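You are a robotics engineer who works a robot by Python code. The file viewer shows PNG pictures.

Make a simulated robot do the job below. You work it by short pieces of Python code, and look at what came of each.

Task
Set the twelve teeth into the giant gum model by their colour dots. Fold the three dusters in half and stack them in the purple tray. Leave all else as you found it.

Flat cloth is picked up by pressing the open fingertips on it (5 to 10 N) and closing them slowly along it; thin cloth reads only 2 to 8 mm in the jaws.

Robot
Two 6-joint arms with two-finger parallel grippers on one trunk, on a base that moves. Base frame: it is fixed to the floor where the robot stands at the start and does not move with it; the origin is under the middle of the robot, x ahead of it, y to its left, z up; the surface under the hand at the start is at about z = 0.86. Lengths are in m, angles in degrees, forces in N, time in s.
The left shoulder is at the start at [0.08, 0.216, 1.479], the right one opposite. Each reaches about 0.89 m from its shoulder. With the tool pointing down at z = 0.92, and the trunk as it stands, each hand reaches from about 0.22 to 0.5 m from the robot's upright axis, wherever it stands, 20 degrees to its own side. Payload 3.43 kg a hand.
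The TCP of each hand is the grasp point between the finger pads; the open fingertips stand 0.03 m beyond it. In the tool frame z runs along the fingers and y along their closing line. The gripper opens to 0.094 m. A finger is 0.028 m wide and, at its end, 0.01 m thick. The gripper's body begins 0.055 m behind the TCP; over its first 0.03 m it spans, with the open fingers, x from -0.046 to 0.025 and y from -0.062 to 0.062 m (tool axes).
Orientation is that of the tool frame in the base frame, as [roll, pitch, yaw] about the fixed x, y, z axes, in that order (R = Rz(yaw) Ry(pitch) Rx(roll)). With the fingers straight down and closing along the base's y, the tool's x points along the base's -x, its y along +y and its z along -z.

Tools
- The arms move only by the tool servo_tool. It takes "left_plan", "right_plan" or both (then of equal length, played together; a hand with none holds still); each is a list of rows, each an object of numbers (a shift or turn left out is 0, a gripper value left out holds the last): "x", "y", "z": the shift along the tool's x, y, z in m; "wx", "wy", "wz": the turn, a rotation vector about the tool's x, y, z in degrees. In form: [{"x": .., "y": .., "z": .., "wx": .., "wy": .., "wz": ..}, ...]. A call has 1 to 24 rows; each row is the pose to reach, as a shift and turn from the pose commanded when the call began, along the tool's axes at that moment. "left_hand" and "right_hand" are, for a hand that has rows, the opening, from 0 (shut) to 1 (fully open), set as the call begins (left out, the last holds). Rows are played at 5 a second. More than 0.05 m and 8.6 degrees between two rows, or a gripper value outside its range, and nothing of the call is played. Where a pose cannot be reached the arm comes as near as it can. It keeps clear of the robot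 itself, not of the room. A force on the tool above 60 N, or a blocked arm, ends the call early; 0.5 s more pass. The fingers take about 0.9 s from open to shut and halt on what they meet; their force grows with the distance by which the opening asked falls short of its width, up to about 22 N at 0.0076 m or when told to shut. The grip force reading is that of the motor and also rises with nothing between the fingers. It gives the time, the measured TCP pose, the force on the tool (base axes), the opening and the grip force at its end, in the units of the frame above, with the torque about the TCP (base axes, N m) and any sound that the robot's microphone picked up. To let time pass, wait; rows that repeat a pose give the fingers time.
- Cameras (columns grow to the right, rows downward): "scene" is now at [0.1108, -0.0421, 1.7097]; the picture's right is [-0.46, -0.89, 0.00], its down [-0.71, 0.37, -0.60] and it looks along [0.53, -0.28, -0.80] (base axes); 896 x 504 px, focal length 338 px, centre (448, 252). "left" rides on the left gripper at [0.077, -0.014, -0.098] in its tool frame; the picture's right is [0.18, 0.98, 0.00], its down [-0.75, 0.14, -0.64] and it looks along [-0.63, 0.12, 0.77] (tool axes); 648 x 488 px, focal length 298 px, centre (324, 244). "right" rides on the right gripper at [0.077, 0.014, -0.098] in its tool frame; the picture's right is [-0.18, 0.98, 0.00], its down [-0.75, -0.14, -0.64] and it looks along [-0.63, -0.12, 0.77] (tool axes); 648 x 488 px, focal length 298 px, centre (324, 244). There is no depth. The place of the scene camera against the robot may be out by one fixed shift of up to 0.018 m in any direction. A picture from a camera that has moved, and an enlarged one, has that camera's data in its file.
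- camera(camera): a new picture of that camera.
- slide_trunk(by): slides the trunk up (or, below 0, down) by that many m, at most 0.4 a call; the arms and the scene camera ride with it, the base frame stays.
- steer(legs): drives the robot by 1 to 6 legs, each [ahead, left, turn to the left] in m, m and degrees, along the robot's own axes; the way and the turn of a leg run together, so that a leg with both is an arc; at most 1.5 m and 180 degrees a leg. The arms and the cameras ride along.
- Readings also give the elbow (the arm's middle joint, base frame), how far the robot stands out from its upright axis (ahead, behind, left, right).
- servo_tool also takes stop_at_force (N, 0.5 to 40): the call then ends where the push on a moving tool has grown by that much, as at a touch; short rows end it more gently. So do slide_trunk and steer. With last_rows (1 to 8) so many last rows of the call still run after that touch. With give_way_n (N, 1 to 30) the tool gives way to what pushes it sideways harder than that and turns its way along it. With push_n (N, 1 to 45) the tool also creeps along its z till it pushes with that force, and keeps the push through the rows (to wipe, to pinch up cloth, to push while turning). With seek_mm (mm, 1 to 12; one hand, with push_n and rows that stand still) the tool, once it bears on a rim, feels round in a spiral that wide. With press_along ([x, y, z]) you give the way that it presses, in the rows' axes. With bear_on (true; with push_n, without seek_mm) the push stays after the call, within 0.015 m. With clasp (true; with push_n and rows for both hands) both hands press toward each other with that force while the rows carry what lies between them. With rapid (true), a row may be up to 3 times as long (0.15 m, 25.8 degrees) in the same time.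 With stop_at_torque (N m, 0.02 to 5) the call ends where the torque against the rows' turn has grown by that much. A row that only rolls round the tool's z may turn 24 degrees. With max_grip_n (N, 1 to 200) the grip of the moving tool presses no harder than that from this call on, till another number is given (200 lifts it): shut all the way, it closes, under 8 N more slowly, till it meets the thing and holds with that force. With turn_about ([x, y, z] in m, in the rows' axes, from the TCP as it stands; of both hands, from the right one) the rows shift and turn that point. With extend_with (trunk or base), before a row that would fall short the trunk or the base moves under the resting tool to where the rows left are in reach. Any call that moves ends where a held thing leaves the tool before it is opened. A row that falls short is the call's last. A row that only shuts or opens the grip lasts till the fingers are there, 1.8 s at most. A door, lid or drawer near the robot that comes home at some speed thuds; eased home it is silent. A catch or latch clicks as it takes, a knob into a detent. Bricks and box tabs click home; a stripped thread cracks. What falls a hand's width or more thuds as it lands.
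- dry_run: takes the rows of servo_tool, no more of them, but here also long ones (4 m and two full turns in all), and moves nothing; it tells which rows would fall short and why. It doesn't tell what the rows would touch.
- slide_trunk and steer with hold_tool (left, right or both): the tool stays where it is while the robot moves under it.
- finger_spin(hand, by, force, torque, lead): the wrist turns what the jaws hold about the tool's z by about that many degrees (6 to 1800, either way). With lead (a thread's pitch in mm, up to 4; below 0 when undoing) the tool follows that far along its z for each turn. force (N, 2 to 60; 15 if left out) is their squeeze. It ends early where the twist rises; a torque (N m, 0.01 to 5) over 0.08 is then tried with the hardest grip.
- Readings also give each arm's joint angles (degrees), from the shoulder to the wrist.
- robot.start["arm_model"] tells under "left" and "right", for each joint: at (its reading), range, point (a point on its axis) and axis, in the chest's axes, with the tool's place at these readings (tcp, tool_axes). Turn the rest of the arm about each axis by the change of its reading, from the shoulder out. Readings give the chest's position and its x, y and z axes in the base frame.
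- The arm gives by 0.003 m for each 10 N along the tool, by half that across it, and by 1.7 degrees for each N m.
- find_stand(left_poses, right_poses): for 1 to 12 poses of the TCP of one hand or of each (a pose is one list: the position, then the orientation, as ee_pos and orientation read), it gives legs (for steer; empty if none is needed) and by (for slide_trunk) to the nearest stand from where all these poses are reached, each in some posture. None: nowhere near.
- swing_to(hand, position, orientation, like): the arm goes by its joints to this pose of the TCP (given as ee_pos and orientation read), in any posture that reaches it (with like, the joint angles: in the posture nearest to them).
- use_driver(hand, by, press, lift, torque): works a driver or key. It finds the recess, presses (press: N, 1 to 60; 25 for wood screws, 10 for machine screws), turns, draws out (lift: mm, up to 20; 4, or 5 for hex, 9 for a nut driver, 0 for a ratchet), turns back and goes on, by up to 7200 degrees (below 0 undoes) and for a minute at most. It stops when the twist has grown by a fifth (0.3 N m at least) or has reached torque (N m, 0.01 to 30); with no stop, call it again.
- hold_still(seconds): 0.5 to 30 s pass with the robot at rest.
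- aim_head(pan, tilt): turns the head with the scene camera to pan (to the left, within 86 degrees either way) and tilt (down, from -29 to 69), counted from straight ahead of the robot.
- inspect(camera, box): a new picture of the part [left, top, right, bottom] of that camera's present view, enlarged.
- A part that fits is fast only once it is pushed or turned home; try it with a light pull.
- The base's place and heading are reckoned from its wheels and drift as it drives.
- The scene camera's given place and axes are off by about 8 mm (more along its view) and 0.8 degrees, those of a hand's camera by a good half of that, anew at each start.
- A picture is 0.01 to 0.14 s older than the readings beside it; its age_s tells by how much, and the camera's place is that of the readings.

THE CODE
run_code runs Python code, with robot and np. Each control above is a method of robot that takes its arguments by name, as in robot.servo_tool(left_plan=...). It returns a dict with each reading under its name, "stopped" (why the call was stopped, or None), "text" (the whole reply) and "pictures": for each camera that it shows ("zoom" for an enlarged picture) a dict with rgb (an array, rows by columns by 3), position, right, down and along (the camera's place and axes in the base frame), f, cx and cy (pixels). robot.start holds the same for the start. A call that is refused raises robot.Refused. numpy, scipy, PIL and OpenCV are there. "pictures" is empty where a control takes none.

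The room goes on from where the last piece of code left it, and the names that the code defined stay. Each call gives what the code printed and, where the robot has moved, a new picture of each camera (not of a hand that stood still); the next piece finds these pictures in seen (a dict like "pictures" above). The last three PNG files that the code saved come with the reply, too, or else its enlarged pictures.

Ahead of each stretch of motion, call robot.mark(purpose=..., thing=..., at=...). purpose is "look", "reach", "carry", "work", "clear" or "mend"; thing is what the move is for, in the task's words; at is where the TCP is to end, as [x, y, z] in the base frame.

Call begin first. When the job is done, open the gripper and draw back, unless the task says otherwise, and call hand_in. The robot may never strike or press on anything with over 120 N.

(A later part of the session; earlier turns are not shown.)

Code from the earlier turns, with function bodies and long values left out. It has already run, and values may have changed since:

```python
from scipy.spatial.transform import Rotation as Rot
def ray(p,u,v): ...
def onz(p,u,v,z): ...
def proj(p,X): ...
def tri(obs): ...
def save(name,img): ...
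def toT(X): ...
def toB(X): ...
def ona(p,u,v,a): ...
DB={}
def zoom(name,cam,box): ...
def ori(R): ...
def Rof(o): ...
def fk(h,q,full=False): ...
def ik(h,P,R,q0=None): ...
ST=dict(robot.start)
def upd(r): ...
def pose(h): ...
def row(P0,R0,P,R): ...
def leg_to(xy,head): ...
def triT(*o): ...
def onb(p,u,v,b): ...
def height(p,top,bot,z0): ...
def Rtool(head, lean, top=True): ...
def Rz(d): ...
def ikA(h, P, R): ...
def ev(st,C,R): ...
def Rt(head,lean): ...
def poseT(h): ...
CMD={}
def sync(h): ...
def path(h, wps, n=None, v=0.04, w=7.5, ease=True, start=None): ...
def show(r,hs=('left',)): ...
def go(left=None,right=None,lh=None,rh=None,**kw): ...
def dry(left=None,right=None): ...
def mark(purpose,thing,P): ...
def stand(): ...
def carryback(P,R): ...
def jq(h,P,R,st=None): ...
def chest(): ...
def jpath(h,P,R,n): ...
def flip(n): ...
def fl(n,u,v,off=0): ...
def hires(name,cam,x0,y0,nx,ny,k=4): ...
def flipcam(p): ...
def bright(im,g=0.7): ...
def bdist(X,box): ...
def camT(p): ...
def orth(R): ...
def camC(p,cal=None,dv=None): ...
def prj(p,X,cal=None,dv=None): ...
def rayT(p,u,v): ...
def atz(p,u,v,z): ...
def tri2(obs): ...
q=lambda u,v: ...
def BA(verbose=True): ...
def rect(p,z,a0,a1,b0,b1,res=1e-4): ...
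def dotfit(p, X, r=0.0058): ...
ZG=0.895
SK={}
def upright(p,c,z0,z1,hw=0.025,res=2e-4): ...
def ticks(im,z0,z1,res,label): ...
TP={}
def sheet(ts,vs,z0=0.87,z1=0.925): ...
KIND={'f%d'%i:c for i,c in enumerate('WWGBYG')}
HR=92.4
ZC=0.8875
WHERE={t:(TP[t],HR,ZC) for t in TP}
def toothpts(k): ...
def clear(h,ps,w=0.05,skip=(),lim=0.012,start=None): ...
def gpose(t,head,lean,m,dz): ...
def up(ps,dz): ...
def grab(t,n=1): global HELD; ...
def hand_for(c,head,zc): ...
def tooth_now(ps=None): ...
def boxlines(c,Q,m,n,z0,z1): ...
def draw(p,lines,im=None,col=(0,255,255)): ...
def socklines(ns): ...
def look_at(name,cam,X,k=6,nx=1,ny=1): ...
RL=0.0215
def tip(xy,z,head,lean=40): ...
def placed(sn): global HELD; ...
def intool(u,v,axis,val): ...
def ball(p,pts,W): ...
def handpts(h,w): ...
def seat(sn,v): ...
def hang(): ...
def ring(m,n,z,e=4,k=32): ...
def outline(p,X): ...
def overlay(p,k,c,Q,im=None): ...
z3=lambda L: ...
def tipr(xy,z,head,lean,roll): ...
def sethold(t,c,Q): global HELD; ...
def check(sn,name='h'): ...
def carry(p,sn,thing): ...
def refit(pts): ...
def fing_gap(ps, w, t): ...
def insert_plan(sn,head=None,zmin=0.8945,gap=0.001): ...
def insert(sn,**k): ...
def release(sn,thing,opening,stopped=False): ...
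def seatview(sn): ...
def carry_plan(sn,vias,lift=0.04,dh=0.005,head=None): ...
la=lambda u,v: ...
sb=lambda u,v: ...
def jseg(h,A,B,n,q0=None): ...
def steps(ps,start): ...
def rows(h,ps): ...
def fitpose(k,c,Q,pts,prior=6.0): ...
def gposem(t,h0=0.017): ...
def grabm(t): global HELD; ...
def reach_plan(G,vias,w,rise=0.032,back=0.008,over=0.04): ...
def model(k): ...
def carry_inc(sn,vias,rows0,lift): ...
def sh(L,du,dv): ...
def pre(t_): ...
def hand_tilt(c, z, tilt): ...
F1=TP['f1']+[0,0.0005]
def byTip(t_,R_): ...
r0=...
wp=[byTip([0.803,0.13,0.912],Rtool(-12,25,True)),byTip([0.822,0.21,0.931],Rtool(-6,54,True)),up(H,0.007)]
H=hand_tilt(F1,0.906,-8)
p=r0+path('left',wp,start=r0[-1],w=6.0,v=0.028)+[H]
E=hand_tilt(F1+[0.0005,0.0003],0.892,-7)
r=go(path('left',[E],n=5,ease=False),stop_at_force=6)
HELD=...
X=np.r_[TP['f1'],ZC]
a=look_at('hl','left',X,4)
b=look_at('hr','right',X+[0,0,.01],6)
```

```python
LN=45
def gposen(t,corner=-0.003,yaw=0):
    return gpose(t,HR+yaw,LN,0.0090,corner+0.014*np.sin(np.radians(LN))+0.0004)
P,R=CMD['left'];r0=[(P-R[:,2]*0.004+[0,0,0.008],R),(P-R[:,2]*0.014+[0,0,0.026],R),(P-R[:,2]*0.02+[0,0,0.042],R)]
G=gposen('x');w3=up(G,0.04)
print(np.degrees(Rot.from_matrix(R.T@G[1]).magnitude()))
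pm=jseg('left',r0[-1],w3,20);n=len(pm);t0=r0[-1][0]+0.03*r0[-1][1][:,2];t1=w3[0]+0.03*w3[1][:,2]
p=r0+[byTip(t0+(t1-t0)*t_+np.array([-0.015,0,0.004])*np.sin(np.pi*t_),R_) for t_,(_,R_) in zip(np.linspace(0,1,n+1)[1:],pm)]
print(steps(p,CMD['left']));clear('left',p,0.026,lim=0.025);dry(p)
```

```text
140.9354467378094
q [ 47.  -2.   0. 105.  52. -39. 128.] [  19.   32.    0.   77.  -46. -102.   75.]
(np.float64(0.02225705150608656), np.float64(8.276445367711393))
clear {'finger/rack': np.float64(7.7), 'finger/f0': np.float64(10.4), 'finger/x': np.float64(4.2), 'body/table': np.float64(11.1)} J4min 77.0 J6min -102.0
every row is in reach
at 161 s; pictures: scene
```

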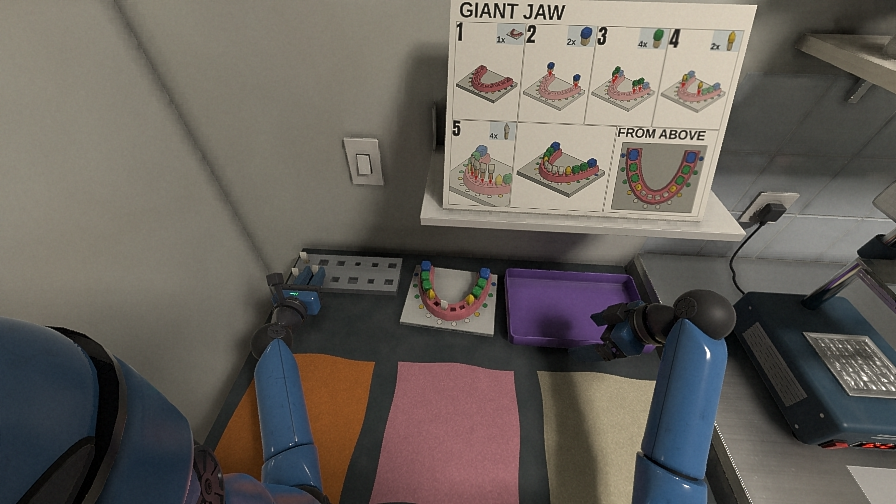

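```python
mark('reach','white incisor',G[0]);r=go(p[:3]);r=go(p[3:],lh=0.32)
a=look_at('hl','left',X+[0,0,.005],4);b=look_at('hr','right',X+[0,0,.01],6);save('a.png',np.hstack([bright(a['rgb']),overlay(a,'W',X,Rz(HR))]));save('b.png',np.hstack([bright(b['rgb']),overlay(b,'W',X,Rz(HR))]))
```

```text
t 161.9 stopped None
left T [0.8148 0.2648 0.9514] err [-0.2  0.1  0.3] [ 0.03  0.27 -0.  ] F [-0.8 -0.  -2.9] w 0.0252 gf 0.1 q [47.6, -2.2, 0.0, 105.5, 51.5, -39.0, 128.9]
["left joints allow a turn about the tool's z of: [300.0, -40.0]"]
t 166.2 stopped None
left T [0.8556 0.2533 0.9562] err [1.1 0.  0.2] [-0.01  0.28 -0.22] F [-1.2  1.3 -1.4] w 0.0303 gf 0.1 q [18.8, 31.9, 0.0, 77.3, -46.4, -102.5, 74.9]
["left joints allow a turn about the tool's z of: [240.0, -90.0]"]
at 166 s; pictures: scene, left, a.png, b.png
```

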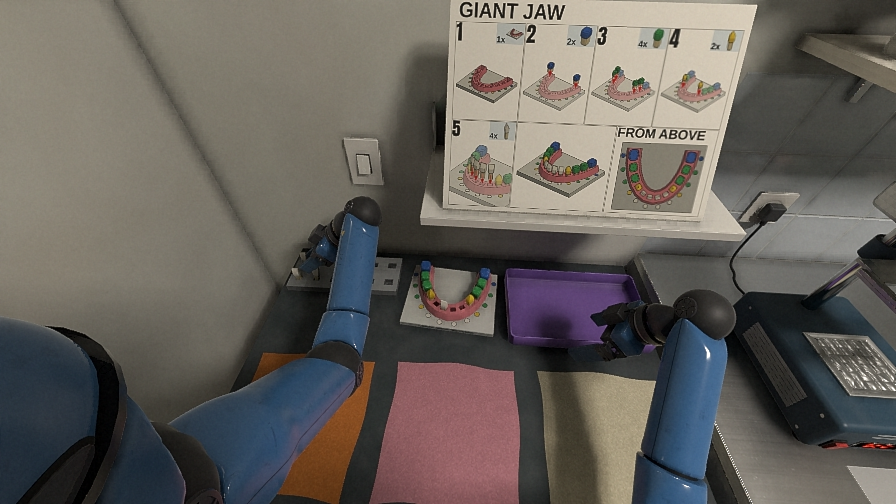

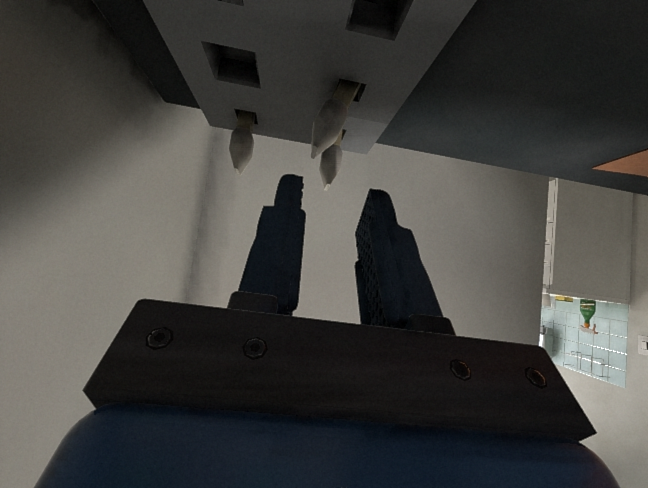

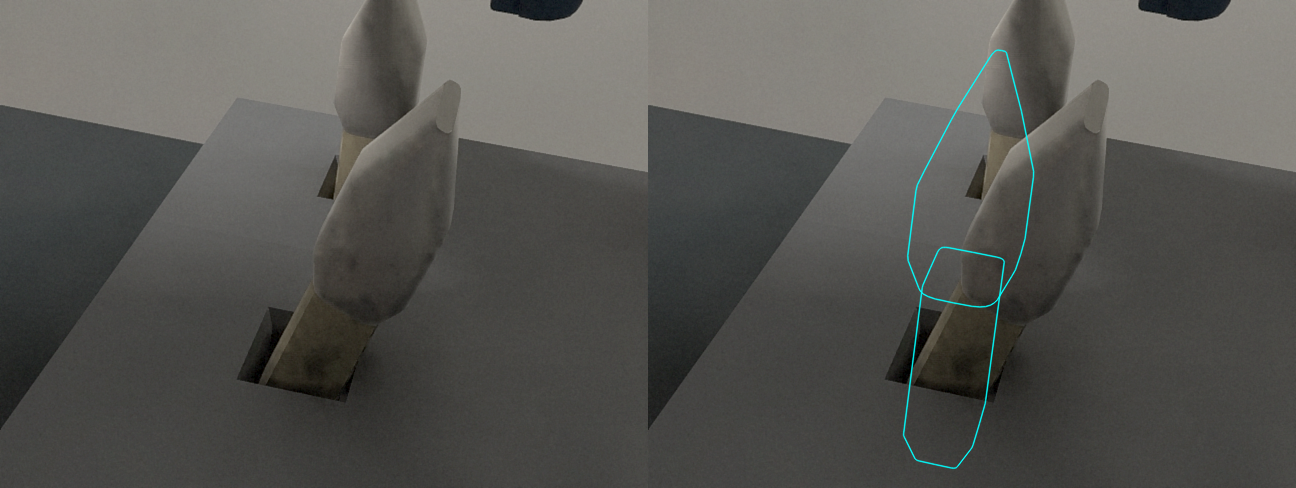

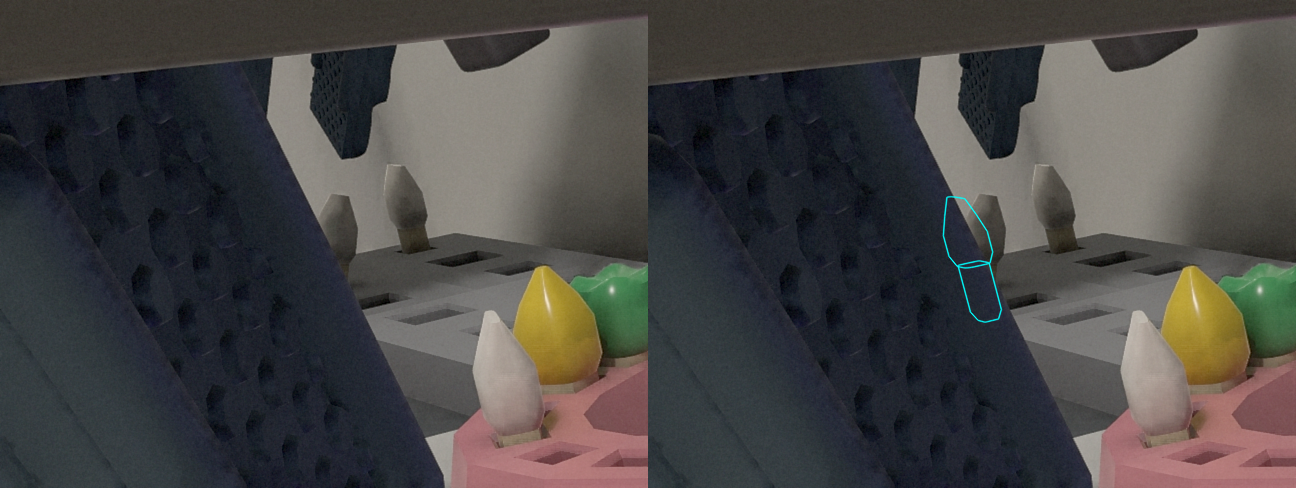

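```python
G=(G[0]+[-0.0006,0.0005,0],G[1])
p=path('left',[up(G,0.03)],n=2,ease=False)+[up(G,0.02),up(G,0.008),G];clear('left',p,0.042,lim=0.012)
r=go(p,lh=0.45)
WHERE['x']=(TP['f1']+[0,0.0005],HR,ZC)
grab('x')
a=look_at('g','left',tooth_now()[0],4);save('a.png',np.hstack([bright(a['rgb'],.55),overlay(a,'W',*tooth_now(),np.ascontiguousarray(bright(a['rgb'],.55)))]))
```

```text
clear {'finger/rack': np.float64(4.9)} J4min 72.0 J6min -102.0
t 167.5 stopped None
left T [0.8547 0.2541 0.916 ] err [ 0.8  0.3 -0. ] [-0.01  0.21 -0.19] F [-0.7  0.9 -0.1] w 0.0422 gf 0.0 q [18.9, 30.6, 0.0, 72.2, -45.5, -98.0, 79.6]
["left joints allow a turn about the tool's z of: [250.0, -90.0]"]
t 170.4 stopped None
left T [0.8544 0.2543 0.9159] err [ 0.4  0.5 -0.1] [ 0.   0.  -0.1] F [-0.5  0.4 -2.1] w 0.0122 gf 7.2 q [18.9, 30.5, 0.0, 72.4, -45.5, -97.9, 79.7]
["left joints allow a turn about the tool's z of: [250.0, -90.0]"]
held [0.0118 0.     0.0284] side offset mm -0.1
at 170 s; pictures: scene, left, a.png
```

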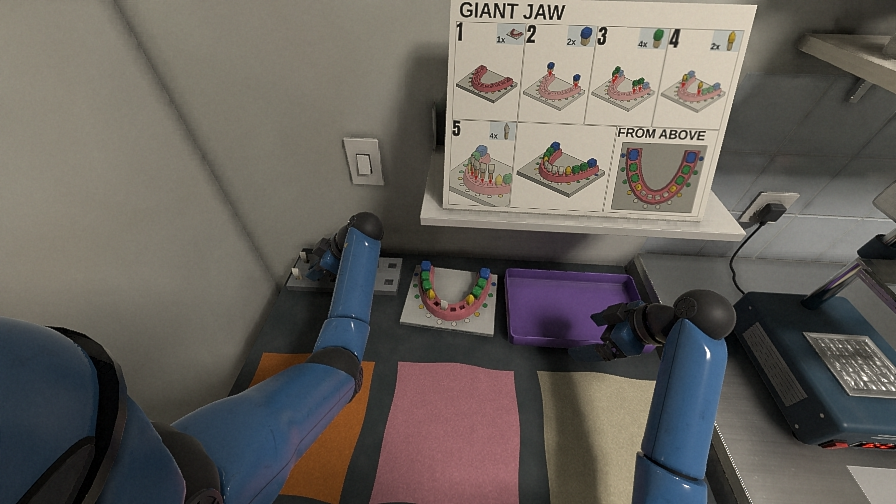

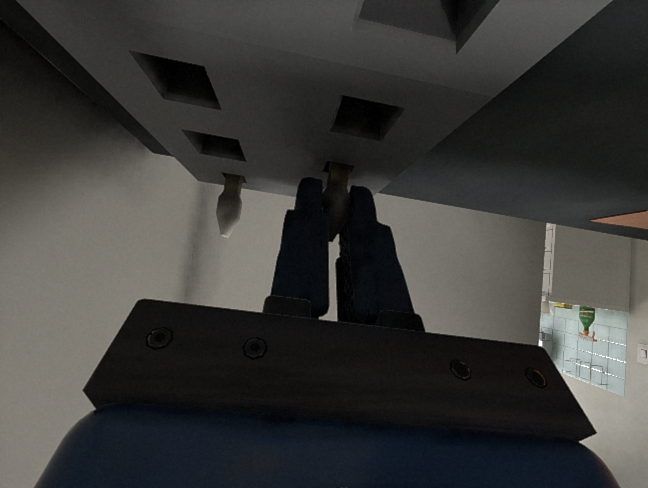

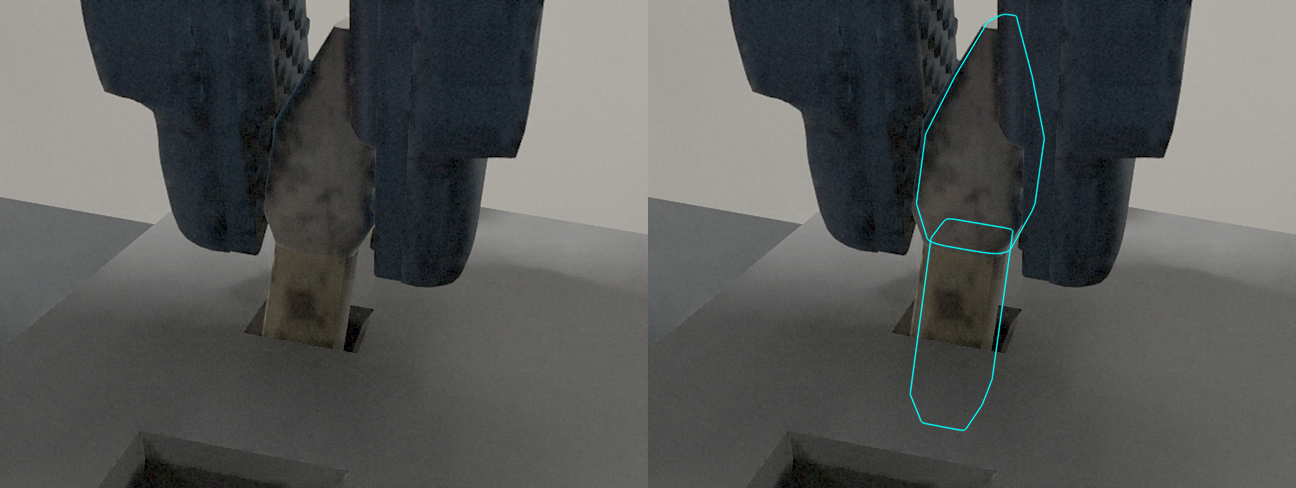

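```python
def extract(sn,thing):
    mark('carry',thing,hand_for(SK[sn]['c'],SK[sn]['h'],0.905)[0])
    B0=CMD['left'];a=look_at('g','left',tooth_now()[0],4)
    r=go([up(B0,z*1e-3) for z in(1,2.5,4,6,8,10,12,14.5,17)])
    a2=look_at('g2','left',tooth_now()[0],4)
    save('a.png',np.hstack([overlay(v,'W',*tooth_now(v['tcp']),np.ascontiguousarray(bright(v['rgb'],.55))) for v in(a,a2)]));return r
def carry_n(sn,vias,lift=0.012):
    s=SK[sn];ZH=ZG+RL+0.004;B0=CMD['left']
    nb=np.array([-np.sin(np.radians(s['h'])),np.cos(np.radians(s['h']))]);nb*=-np.sign(nb[0])
    wp=[up(B0,lift)]+[hand_for(v[:2],v[2],v[3]) for v in vias]+[hand_for(s['c']+nb*0.016,s['h'],ZH+0.011),hand_for(s['c']+nb*0.001,s['h'],ZH+0.008)]
    p=path('left',wp,v=0.034,w=7.8)+[hand_for(s['c'],s['h'],ZH+0.001)]
    print(len(p),steps(p,B0));clear('left',p,0.013,lim=0.012);return p
extract('L2','white incisor')
p=carry_n('L2',[(0.81,0.19,80,0.925),(0.775,0.04,60,0.932)]);dry(p)
```

```text
t 172.4 stopped None
left T [0.8544 0.2539 0.9334] err [0.4 0.1 0.4] [ 0.   -0.07 -0.17] F [ 0.4  0.2 -2.9] w 0.0122 gf 7.0 q [18.8, 30.9, 0.0, 74.9, -45.8, -99.9, 77.6]
["left joints allow a turn about the tool's z of: [250.0, -90.0]"]
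13 (np.float64(0.03186498367053429), np.float64(4.455990387176258))
clear {'finger/f1': np.float64(4.8), 'finger/f4': np.float64(5.0), 'held/rack': np.float64(6.2), 'held/gum': np.float64(5.0), 'held/f1': np.float64(3.4), 'held/f4': np.float64(4.1)} J4min 75.0 J6min -108.0
every row is in reach
at 172 s; pictures: scene, left, a.png
```

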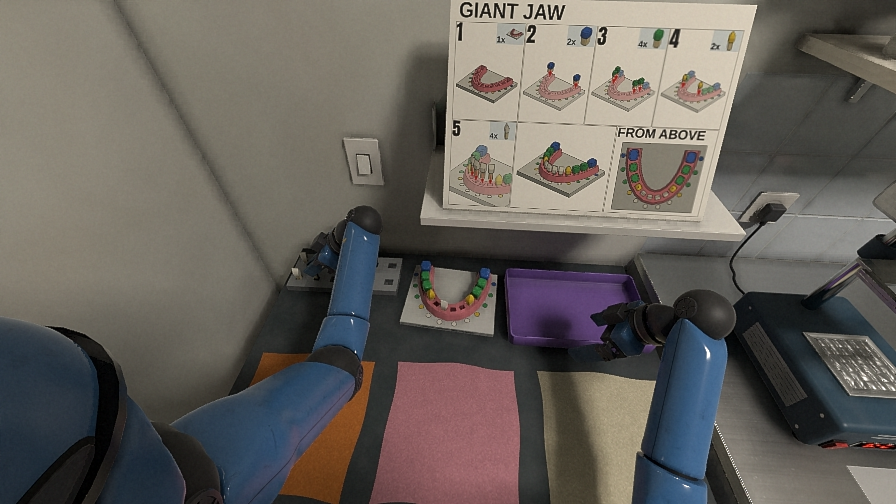

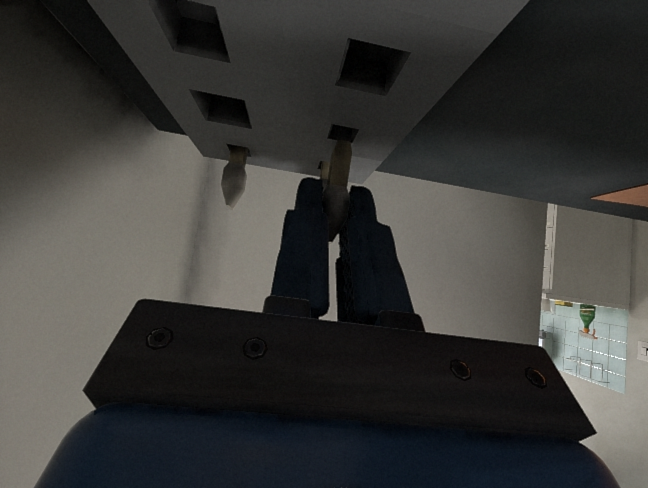

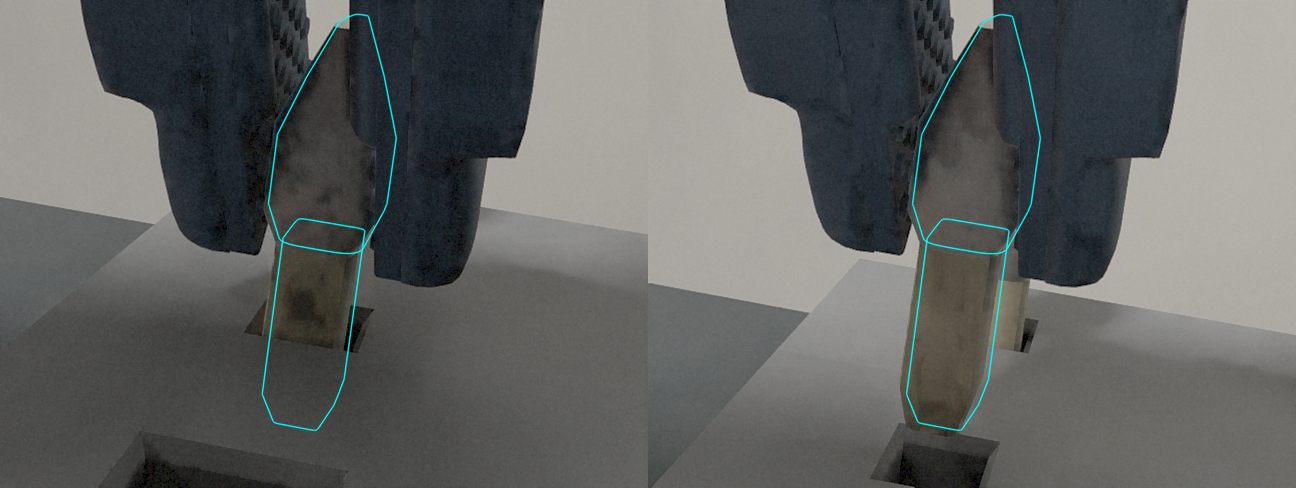

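```python
carry(p,'L2','white incisor')
```

```text
t 175.5 stopped None
left T [ 0.7875 -0.0605  0.9502] err [0.2 0.5 0.3] [ 0.15 -0.13 -0.08] F [-0.2  0.  -1.7] w 0.0122 gf 7.2 q [-18.8, 16.8, 0.0, 100.1, -46.8, -104.4, 66.2]
["left joints allow a turn about the tool's z of: [230.0, -100.0]"]
tooth at [ 0.7951 -0.0515  0.9218] socket [ 0.7949 -0.052 ] root over gum mm 5.3
at 175 s; pictures: scene, left, a.png, b.png
```

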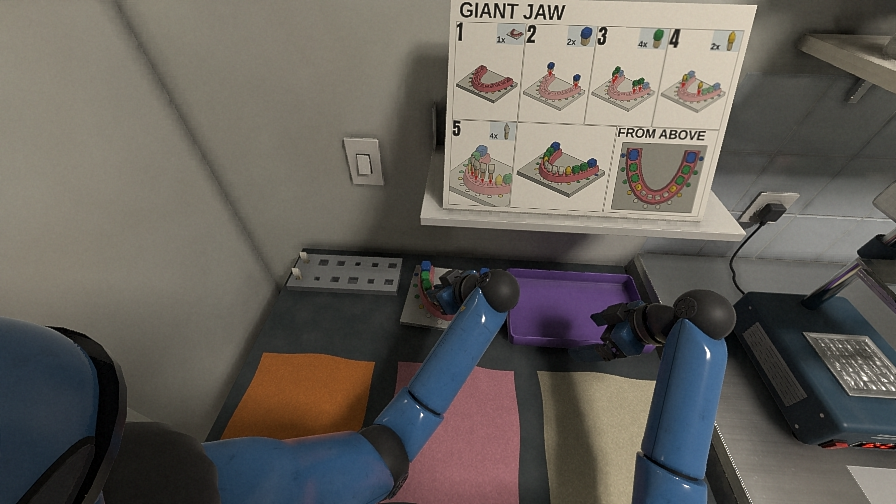

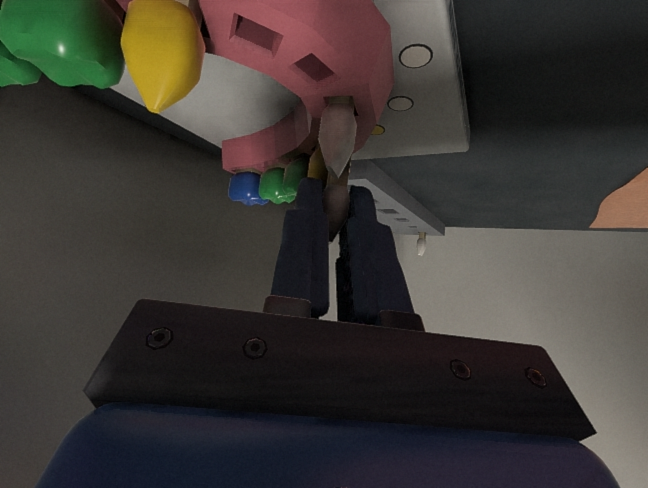

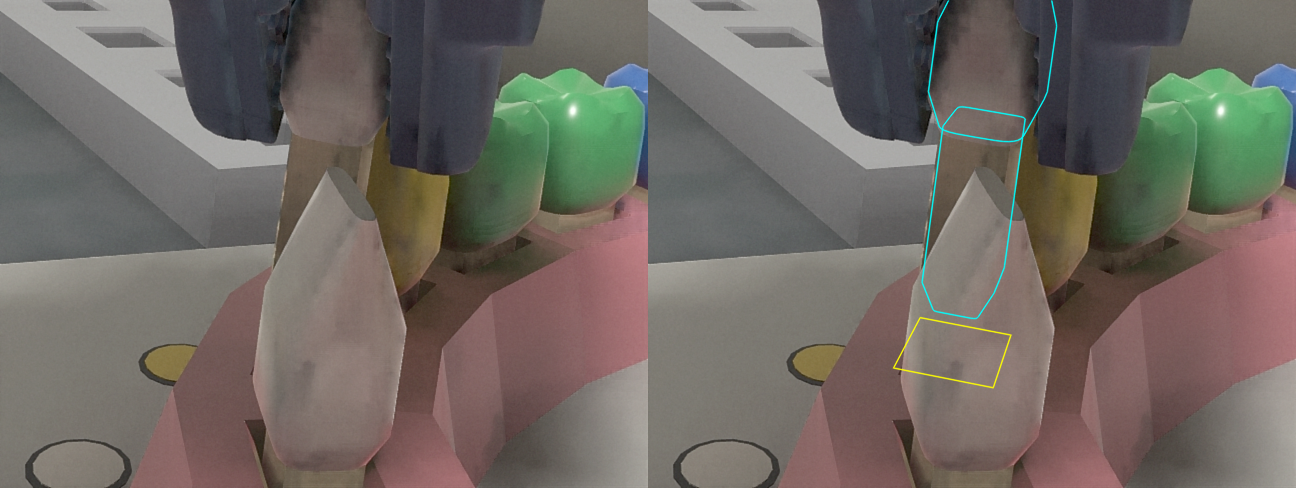

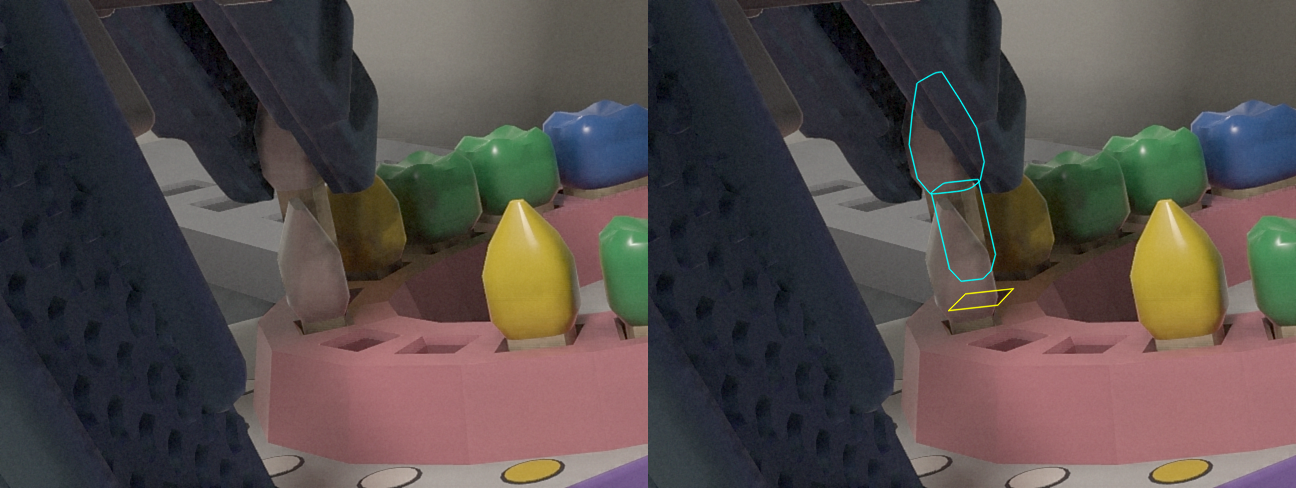

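```python
HELD['p']=HELD['p']+np.array([0,0.0006,0])
c,Q=tooth_now()
save('a.png',np.hstack([draw(DB[v],socklines(['L2']),overlay(DB[v],'W',c,Q),(255,255,0)) for v in('hl','hr')]))
pp=insert_plan('L2');print([np.round(x[0],4) for x in pp]);clear('left',pp,0.013,lim=0.005)
```

```text
ends 8.5 mm over the floor {'f1': 1.3, 'b2': 17.3, 'f4': 0.6}
[array([ 0.7878, -0.0614,  0.9464]), array([ 0.7878, -0.0614,  0.9416]), array([ 0.7878, -0.0614,  0.9369]), array([ 0.7878, -0.0614,  0.9321])]
clear {'finger/f1': np.float64(-3.0), 'finger/f4': np.float64(-3.7), 'held/gum': np.float64(-12.8), 'held/f1': np.float64(3.1), 'held/f4': np.float64(4.1)} J4min 98.0 J6min -104.0
at 175 s; pictures: a.png
```

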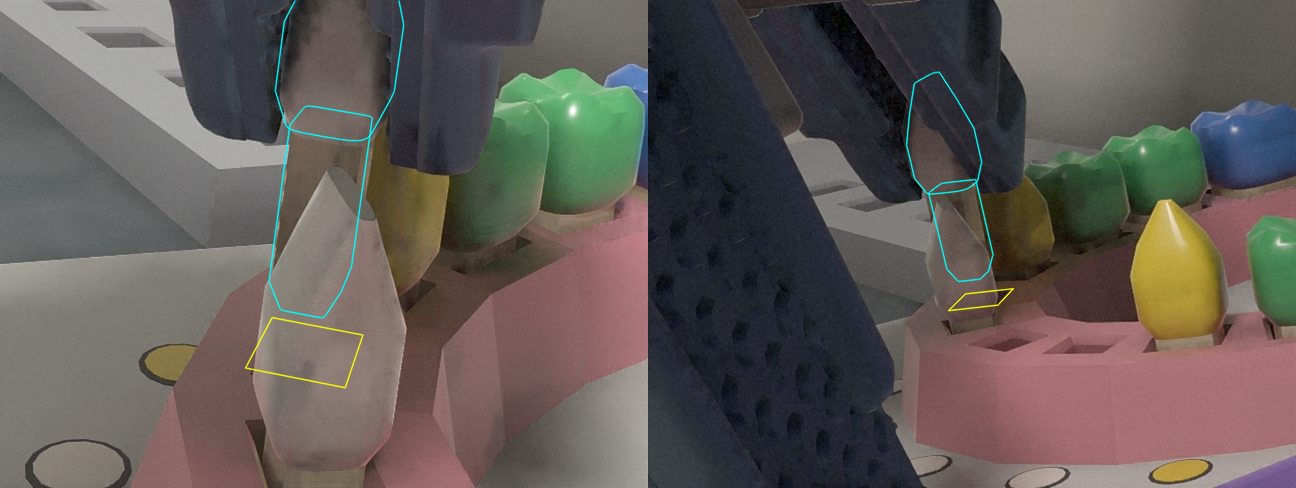

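```python
r=insert('L2');check('L2')
```

```text
ends 8.5 mm over the floor {'f1': 1.3, 'b2': 17.3, 'f4': 0.6}
t 177.0 stopped None
left T [ 0.7883 -0.0608  0.9323] err [0.5 0.6 0.2] [ 0.15 -0.13 -0.08] F [-0.3  0.8 -1.4] w 0.0122 gf 7.2 q [-18.8, 16.0, 0.0, 97.9, -46.2, -102.3, 68.4]
["left joints allow a turn about the tool's z of: [240.0, -100.0]"]
tooth [ 0.7955 -0.0513  0.9039]
tooth at [ 0.7955 -0.0513  0.9039] socket [ 0.7949 -0.052 ] root over gum mm -12.6
at 177 s; pictures: scene, left, a.png, b.png
```

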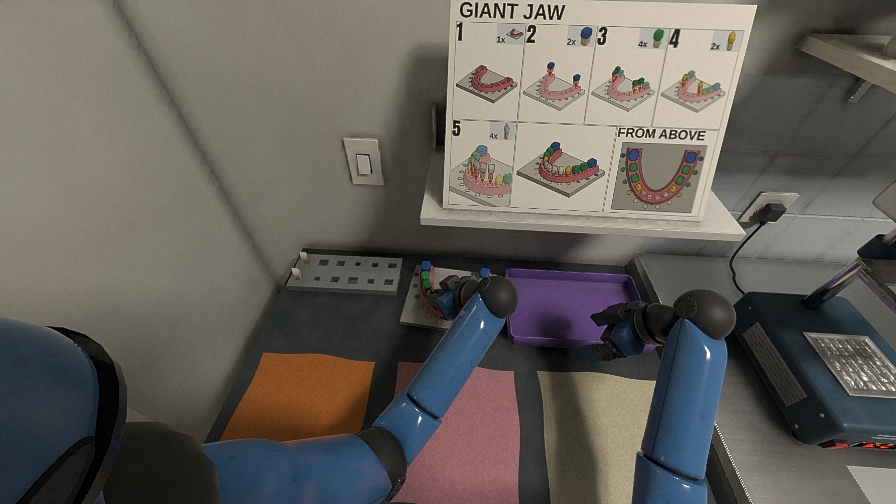

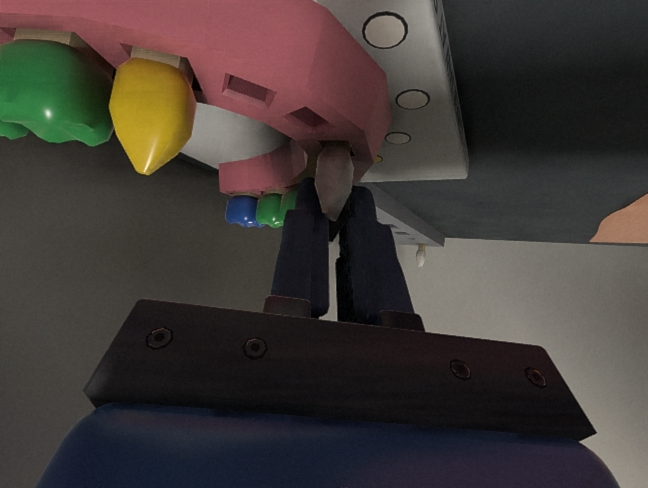

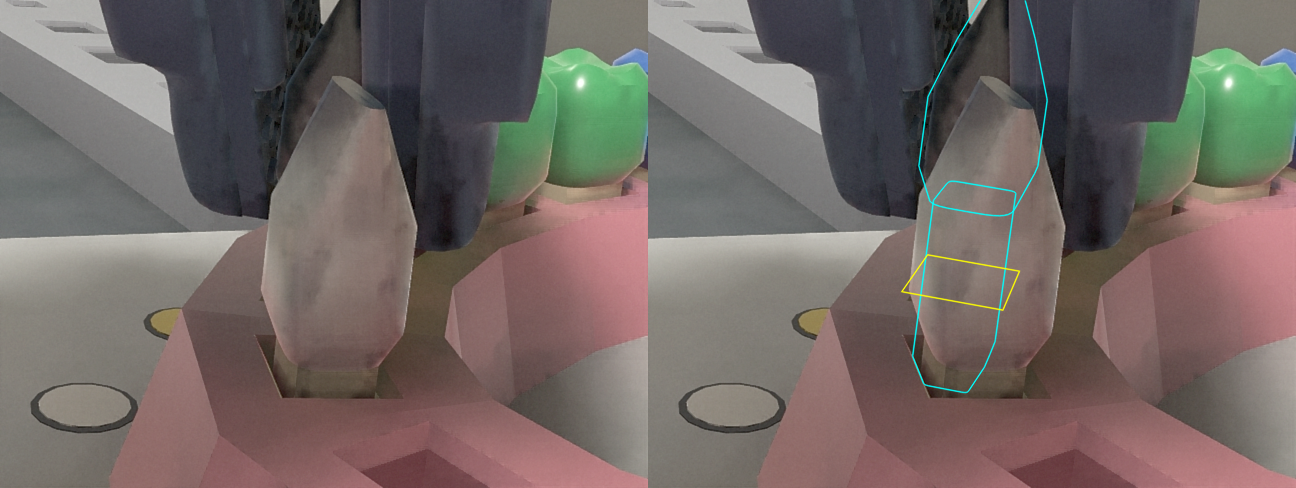

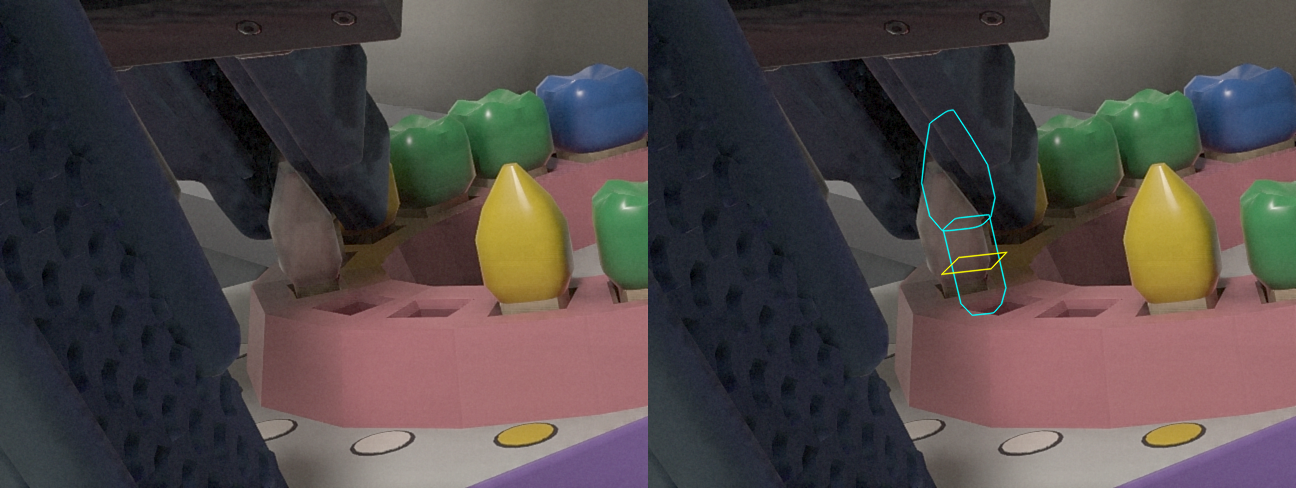

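```python
release('L2','white incisor',0.2);seatview('L2')
```

```text
t 177.8 stopped None
left T [ 0.7873 -0.061   0.933 ] err [-0.5  0.4  0.9] [ 0.15 -0.13 -0.18] F [ 0.   0.7 -1.9] w 0.019 gf 0.0 q [-18.9, 16.0, 0.0, 98.1, -46.2, -102.5, 68.3]
["left joints allow a turn about the tool's z of: [240.0, -100.0]"]
at 178 s; pictures: scene, left, c.png
```

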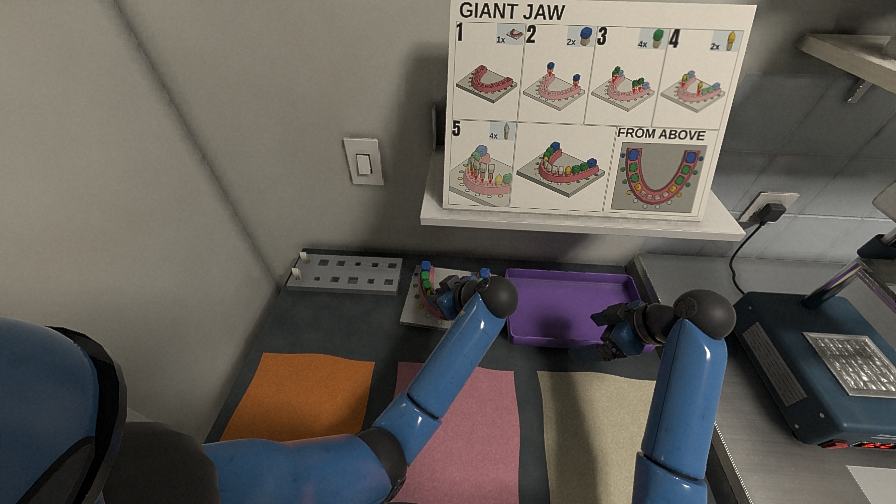

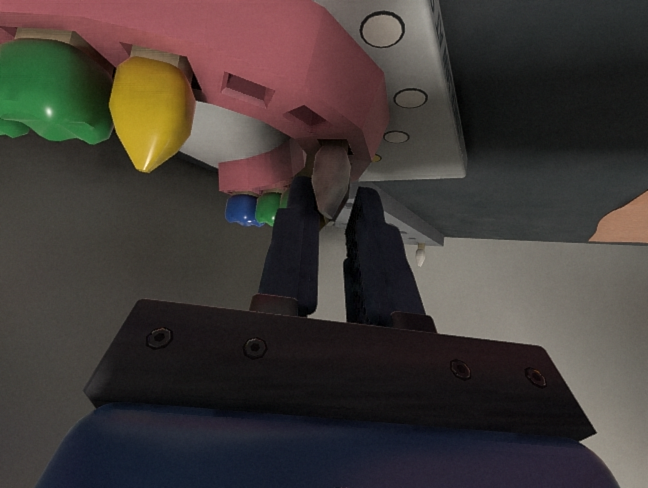

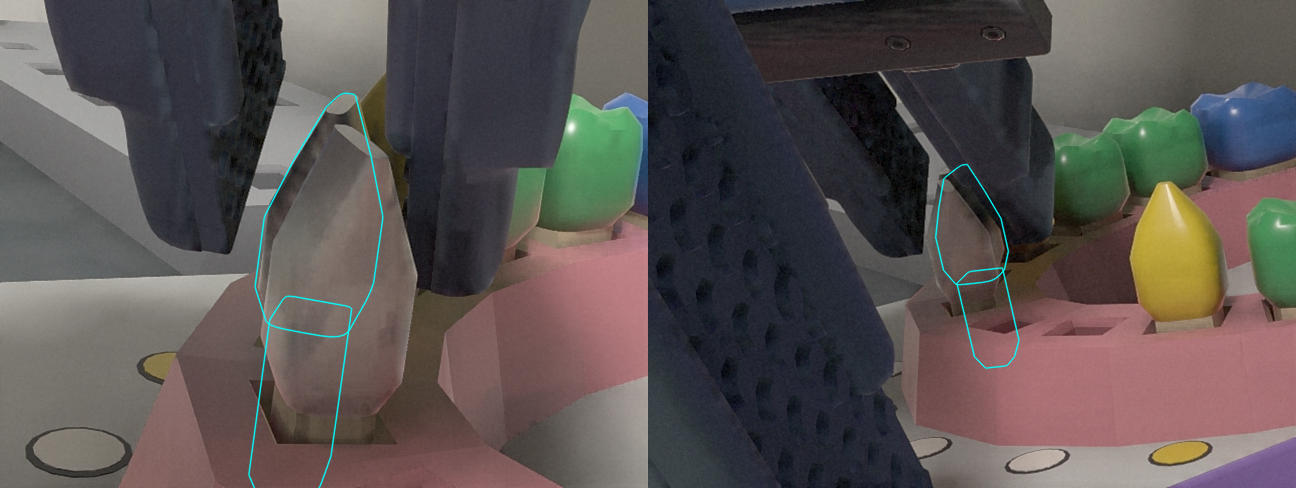

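```python
for s in('R1','R2'):
    if SK[s]['h']>0:SK[s]['h']-=180
G=gposen('f0');print(G[0])
p=reach_plan(G,[(0.79,0.05,0.955,62,45),(0.825,0.21,0.95,84,45)],0.028)
print(steps(p,CMD['left']));dry(p)
print(jq('left',*G))
```

```text
[0.8526 0.2999 0.916 ]
15
clear {'finger/rack': np.float64(4.9), 'finger/gum': np.float64(8.8), 'finger/f0': np.float64(5.9), 'finger/f1': np.float64(3.3), 'finger/b2': np.float64(14.5), 'finger/f4': np.float64(3.4), 'finger/x': np.float64(6.9)} J4min 71.0 J6min -110.0
(np.float64(0.03735461801677488), np.float64(5.029338828628535))
every row is in reach
(array([ 24.,  31.,  71.,  45., -94., -77.]), array([0.5442, 0.1066, 1.0296]), array([0.8587, 0.1551, 1.061 ]))
at 178 s; pictures: scene
```

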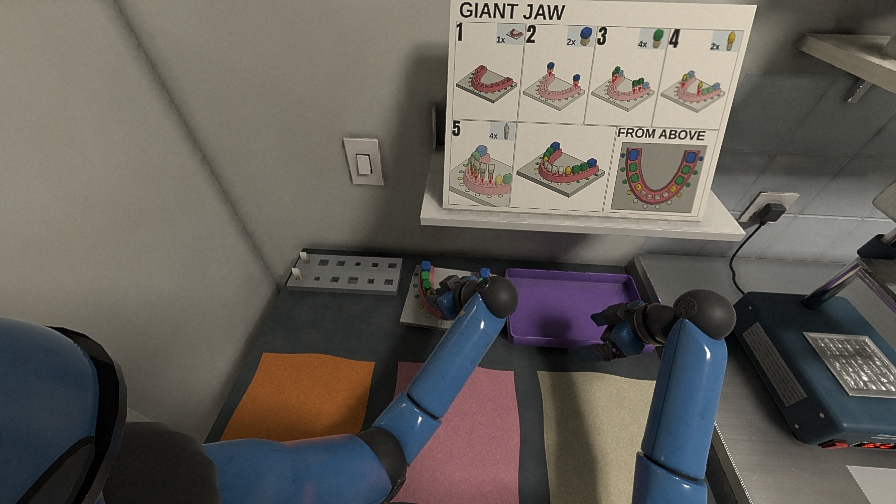

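```python
mark('reach','white incisor',G[0]);r=go(p,lh=0.3)
c,hh,z=WHERE['f0'];a=look_at('g','left',np.r_[c,z+0.005],4)
save('a.png',np.hstack([bright(a['rgb'],.55),overlay(a,'W',np.r_[c,z],Rz(hh),np.ascontiguousarray(bright(a['rgb'],.55)))]))
```

```text
t 181.3 stopped None
left T [0.8525 0.3003 0.9164] err [-0.1  0.4  0.4] [ 0.1  -0.07 -0.17] F [-0.2  1.5 -0.2] w 0.0282 gf 0.0 q [23.8, 31.0, 0.0, 71.6, -44.9, -94.2, 76.5]
["left joints allow a turn about the tool's z of: [240.0, -90.0]"]
at 181 s; pictures: scene, left, a.png
```

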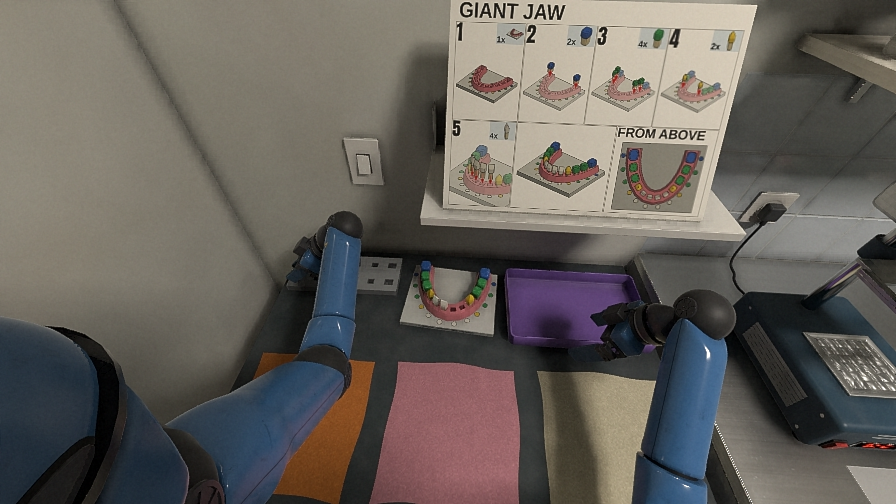

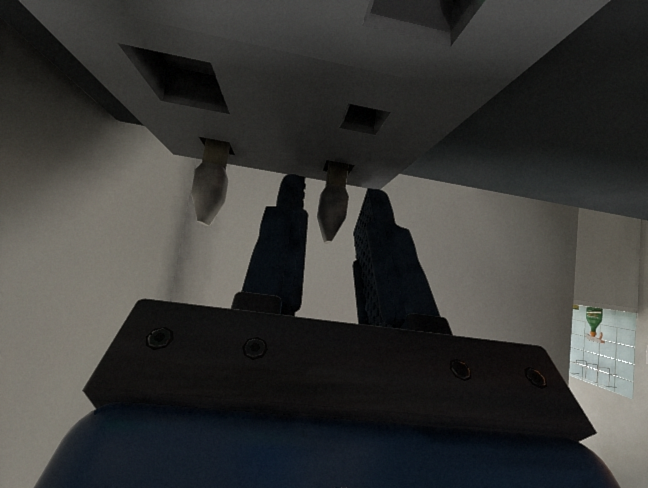

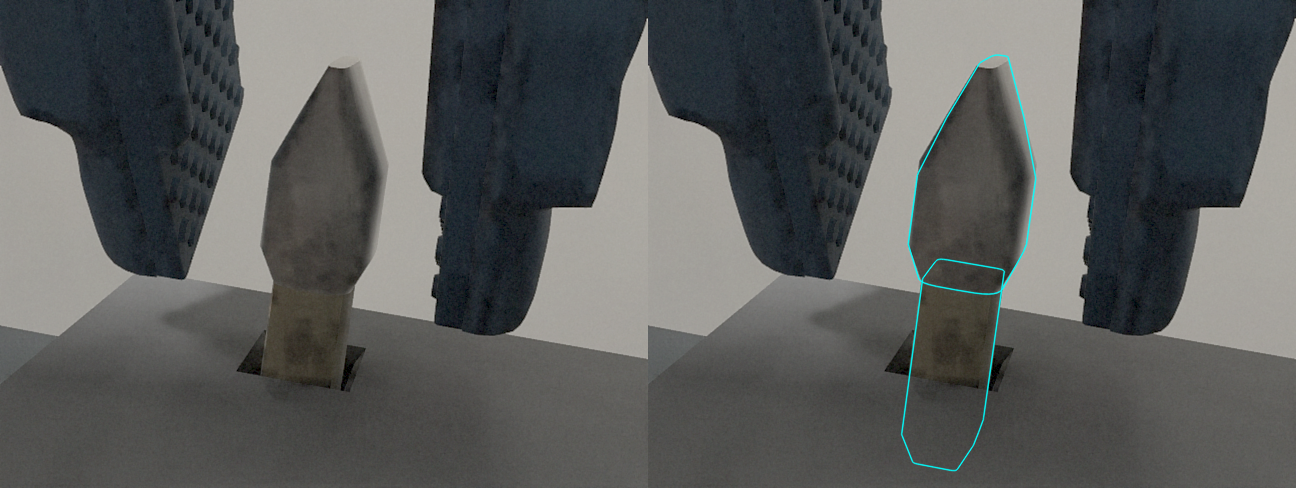

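```python
grab('f0')
if 0.010<ST['left_gripper_width']<0.0145:
    extract('R1','white incisor')
```

```text
t 183.0 stopped None
left T [0.8531 0.3003 0.9167] err [0.5 0.4 0.7] [ 0.1  0.  -0.2] F [ 0.6  1.6 -1.3] w 0.0122 gf 6.5 q [23.7, 31.2, 0.0, 71.3, -44.9, -94.2, 76.5]
["left joints allow a turn about the tool's z of: [240.0, -90.0]"]
held [0.0123 0.     0.029 ] side offset mm 0.6
t 185.0 stopped None
left T [0.8532 0.3    0.9334] err [0.6 0.1 0.4] [ 0.1  0.  -0.2] F [-0.1  0.9 -2.6] w 0.0122 gf 7.1 q [23.7, 31.6, 0.0, 73.7, -45.1, -96.1, 74.6]
["left joints allow a turn about the tool's z of: [240.0, -90.0]"]
at 185 s; pictures: scene, left, a.png
```

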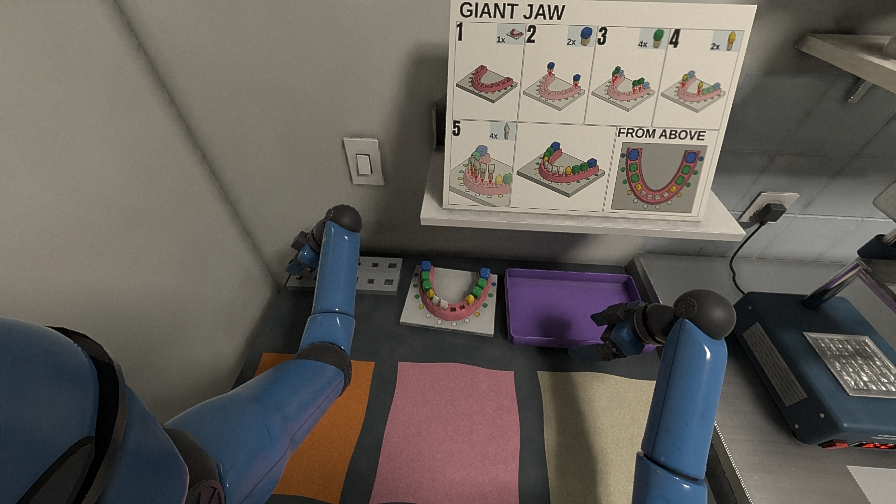

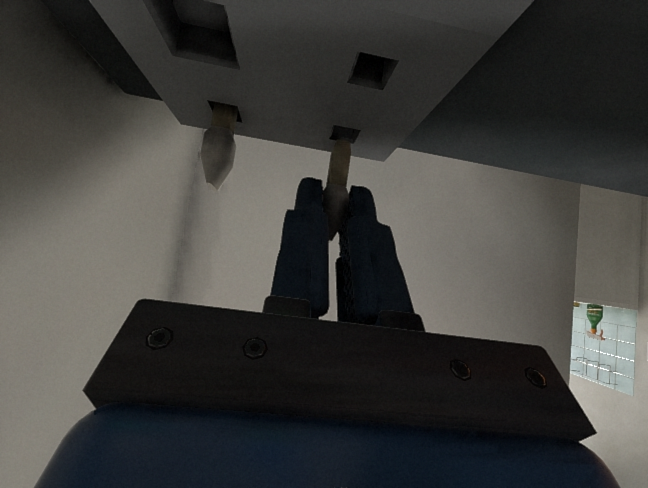

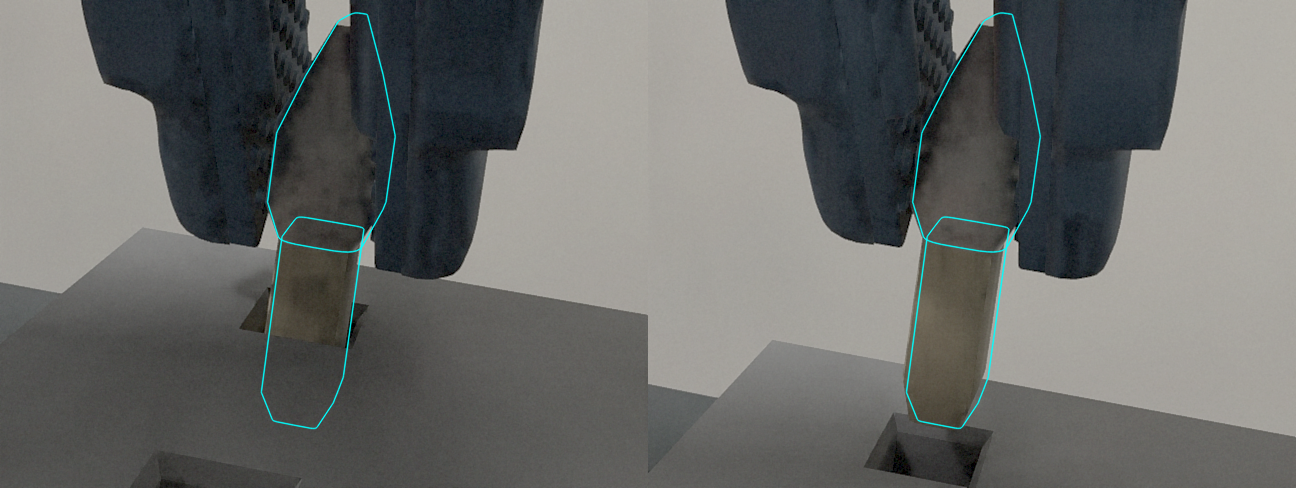

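```python
HELD['p']=HELD['p']+np.array([0,0.0005,0])
p=carry_n('R1',[(0.825,0.25,62,0.925),(0.785,0.14,18,0.932),(0.76,0.03,-28,0.935),(0.755,-0.06,-62,0.935)])
for x in p[::2]:print(np.round(x[0],3),jq('left',*x)[0],np.round(jq('left',*x)[2],3))
```

```text
25 (np.float64(0.019997105899554744), np.float64(7.757886240136892))
clear {'finger/f1': np.float64(5.2), 'held/rack': np.float64(5.4), 'held/gum': np.float64(5.0), 'held/f1': np.float64(3.4)} J4min 74.0 J6min -103.0
[0.851 0.297 0.945] [ 23.  31.  77.  45. -97. -72.] [0.853 0.152 1.09 ]
[0.834 0.266 0.95 ] [ 21.  22.  93.  41. -93. -58.] [0.798 0.126 1.095]
[0.818 0.234 0.955] [ 20.  14. 105.  35. -89. -46.] [0.745 0.109 1.099]
[0.801 0.198 0.957] [ 18.   7. 115.  28. -85. -34.] [0.698 0.096 1.102]
[0.785 0.161 0.959] [ 18.   1. 122.  18. -82. -21.] [0.658 0.091 1.104]
[0.771 0.126 0.962] [ 18.  -3. 127.   7. -80.  -8.] [0.63  0.092 1.106]
[0.763 0.092 0.963] [ 20.  -4. 129.  -5. -80.   6.] [0.618 0.097 1.107]
[0.755 0.058 0.964] [ 21.  -4. 129. -16. -83.  19.] [0.616 0.102 1.108]
[0.749 0.022 0.964] [ 20.  -3. 128. -26. -87.  31.] [0.628 0.102 1.109]
[ 0.749 -0.017  0.964] [ 18.   1. 124. -34. -93.  41.] [0.653 0.092 1.109]
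[ 0.751 -0.054  0.964] [ 15.   6. 117. -40. -98.  50.] [0.688 0.077 1.108]
[ 0.765 -0.084  0.961] [  13.   13.  107.  -45. -103.   60.] [0.739 0.059 1.105]
[ 0.781 -0.081  0.951] [  13.   15.  103.  -45. -102.   62.] [0.755 0.062 1.095]
at 185 s; pictures: none, as the robot has not moved
```

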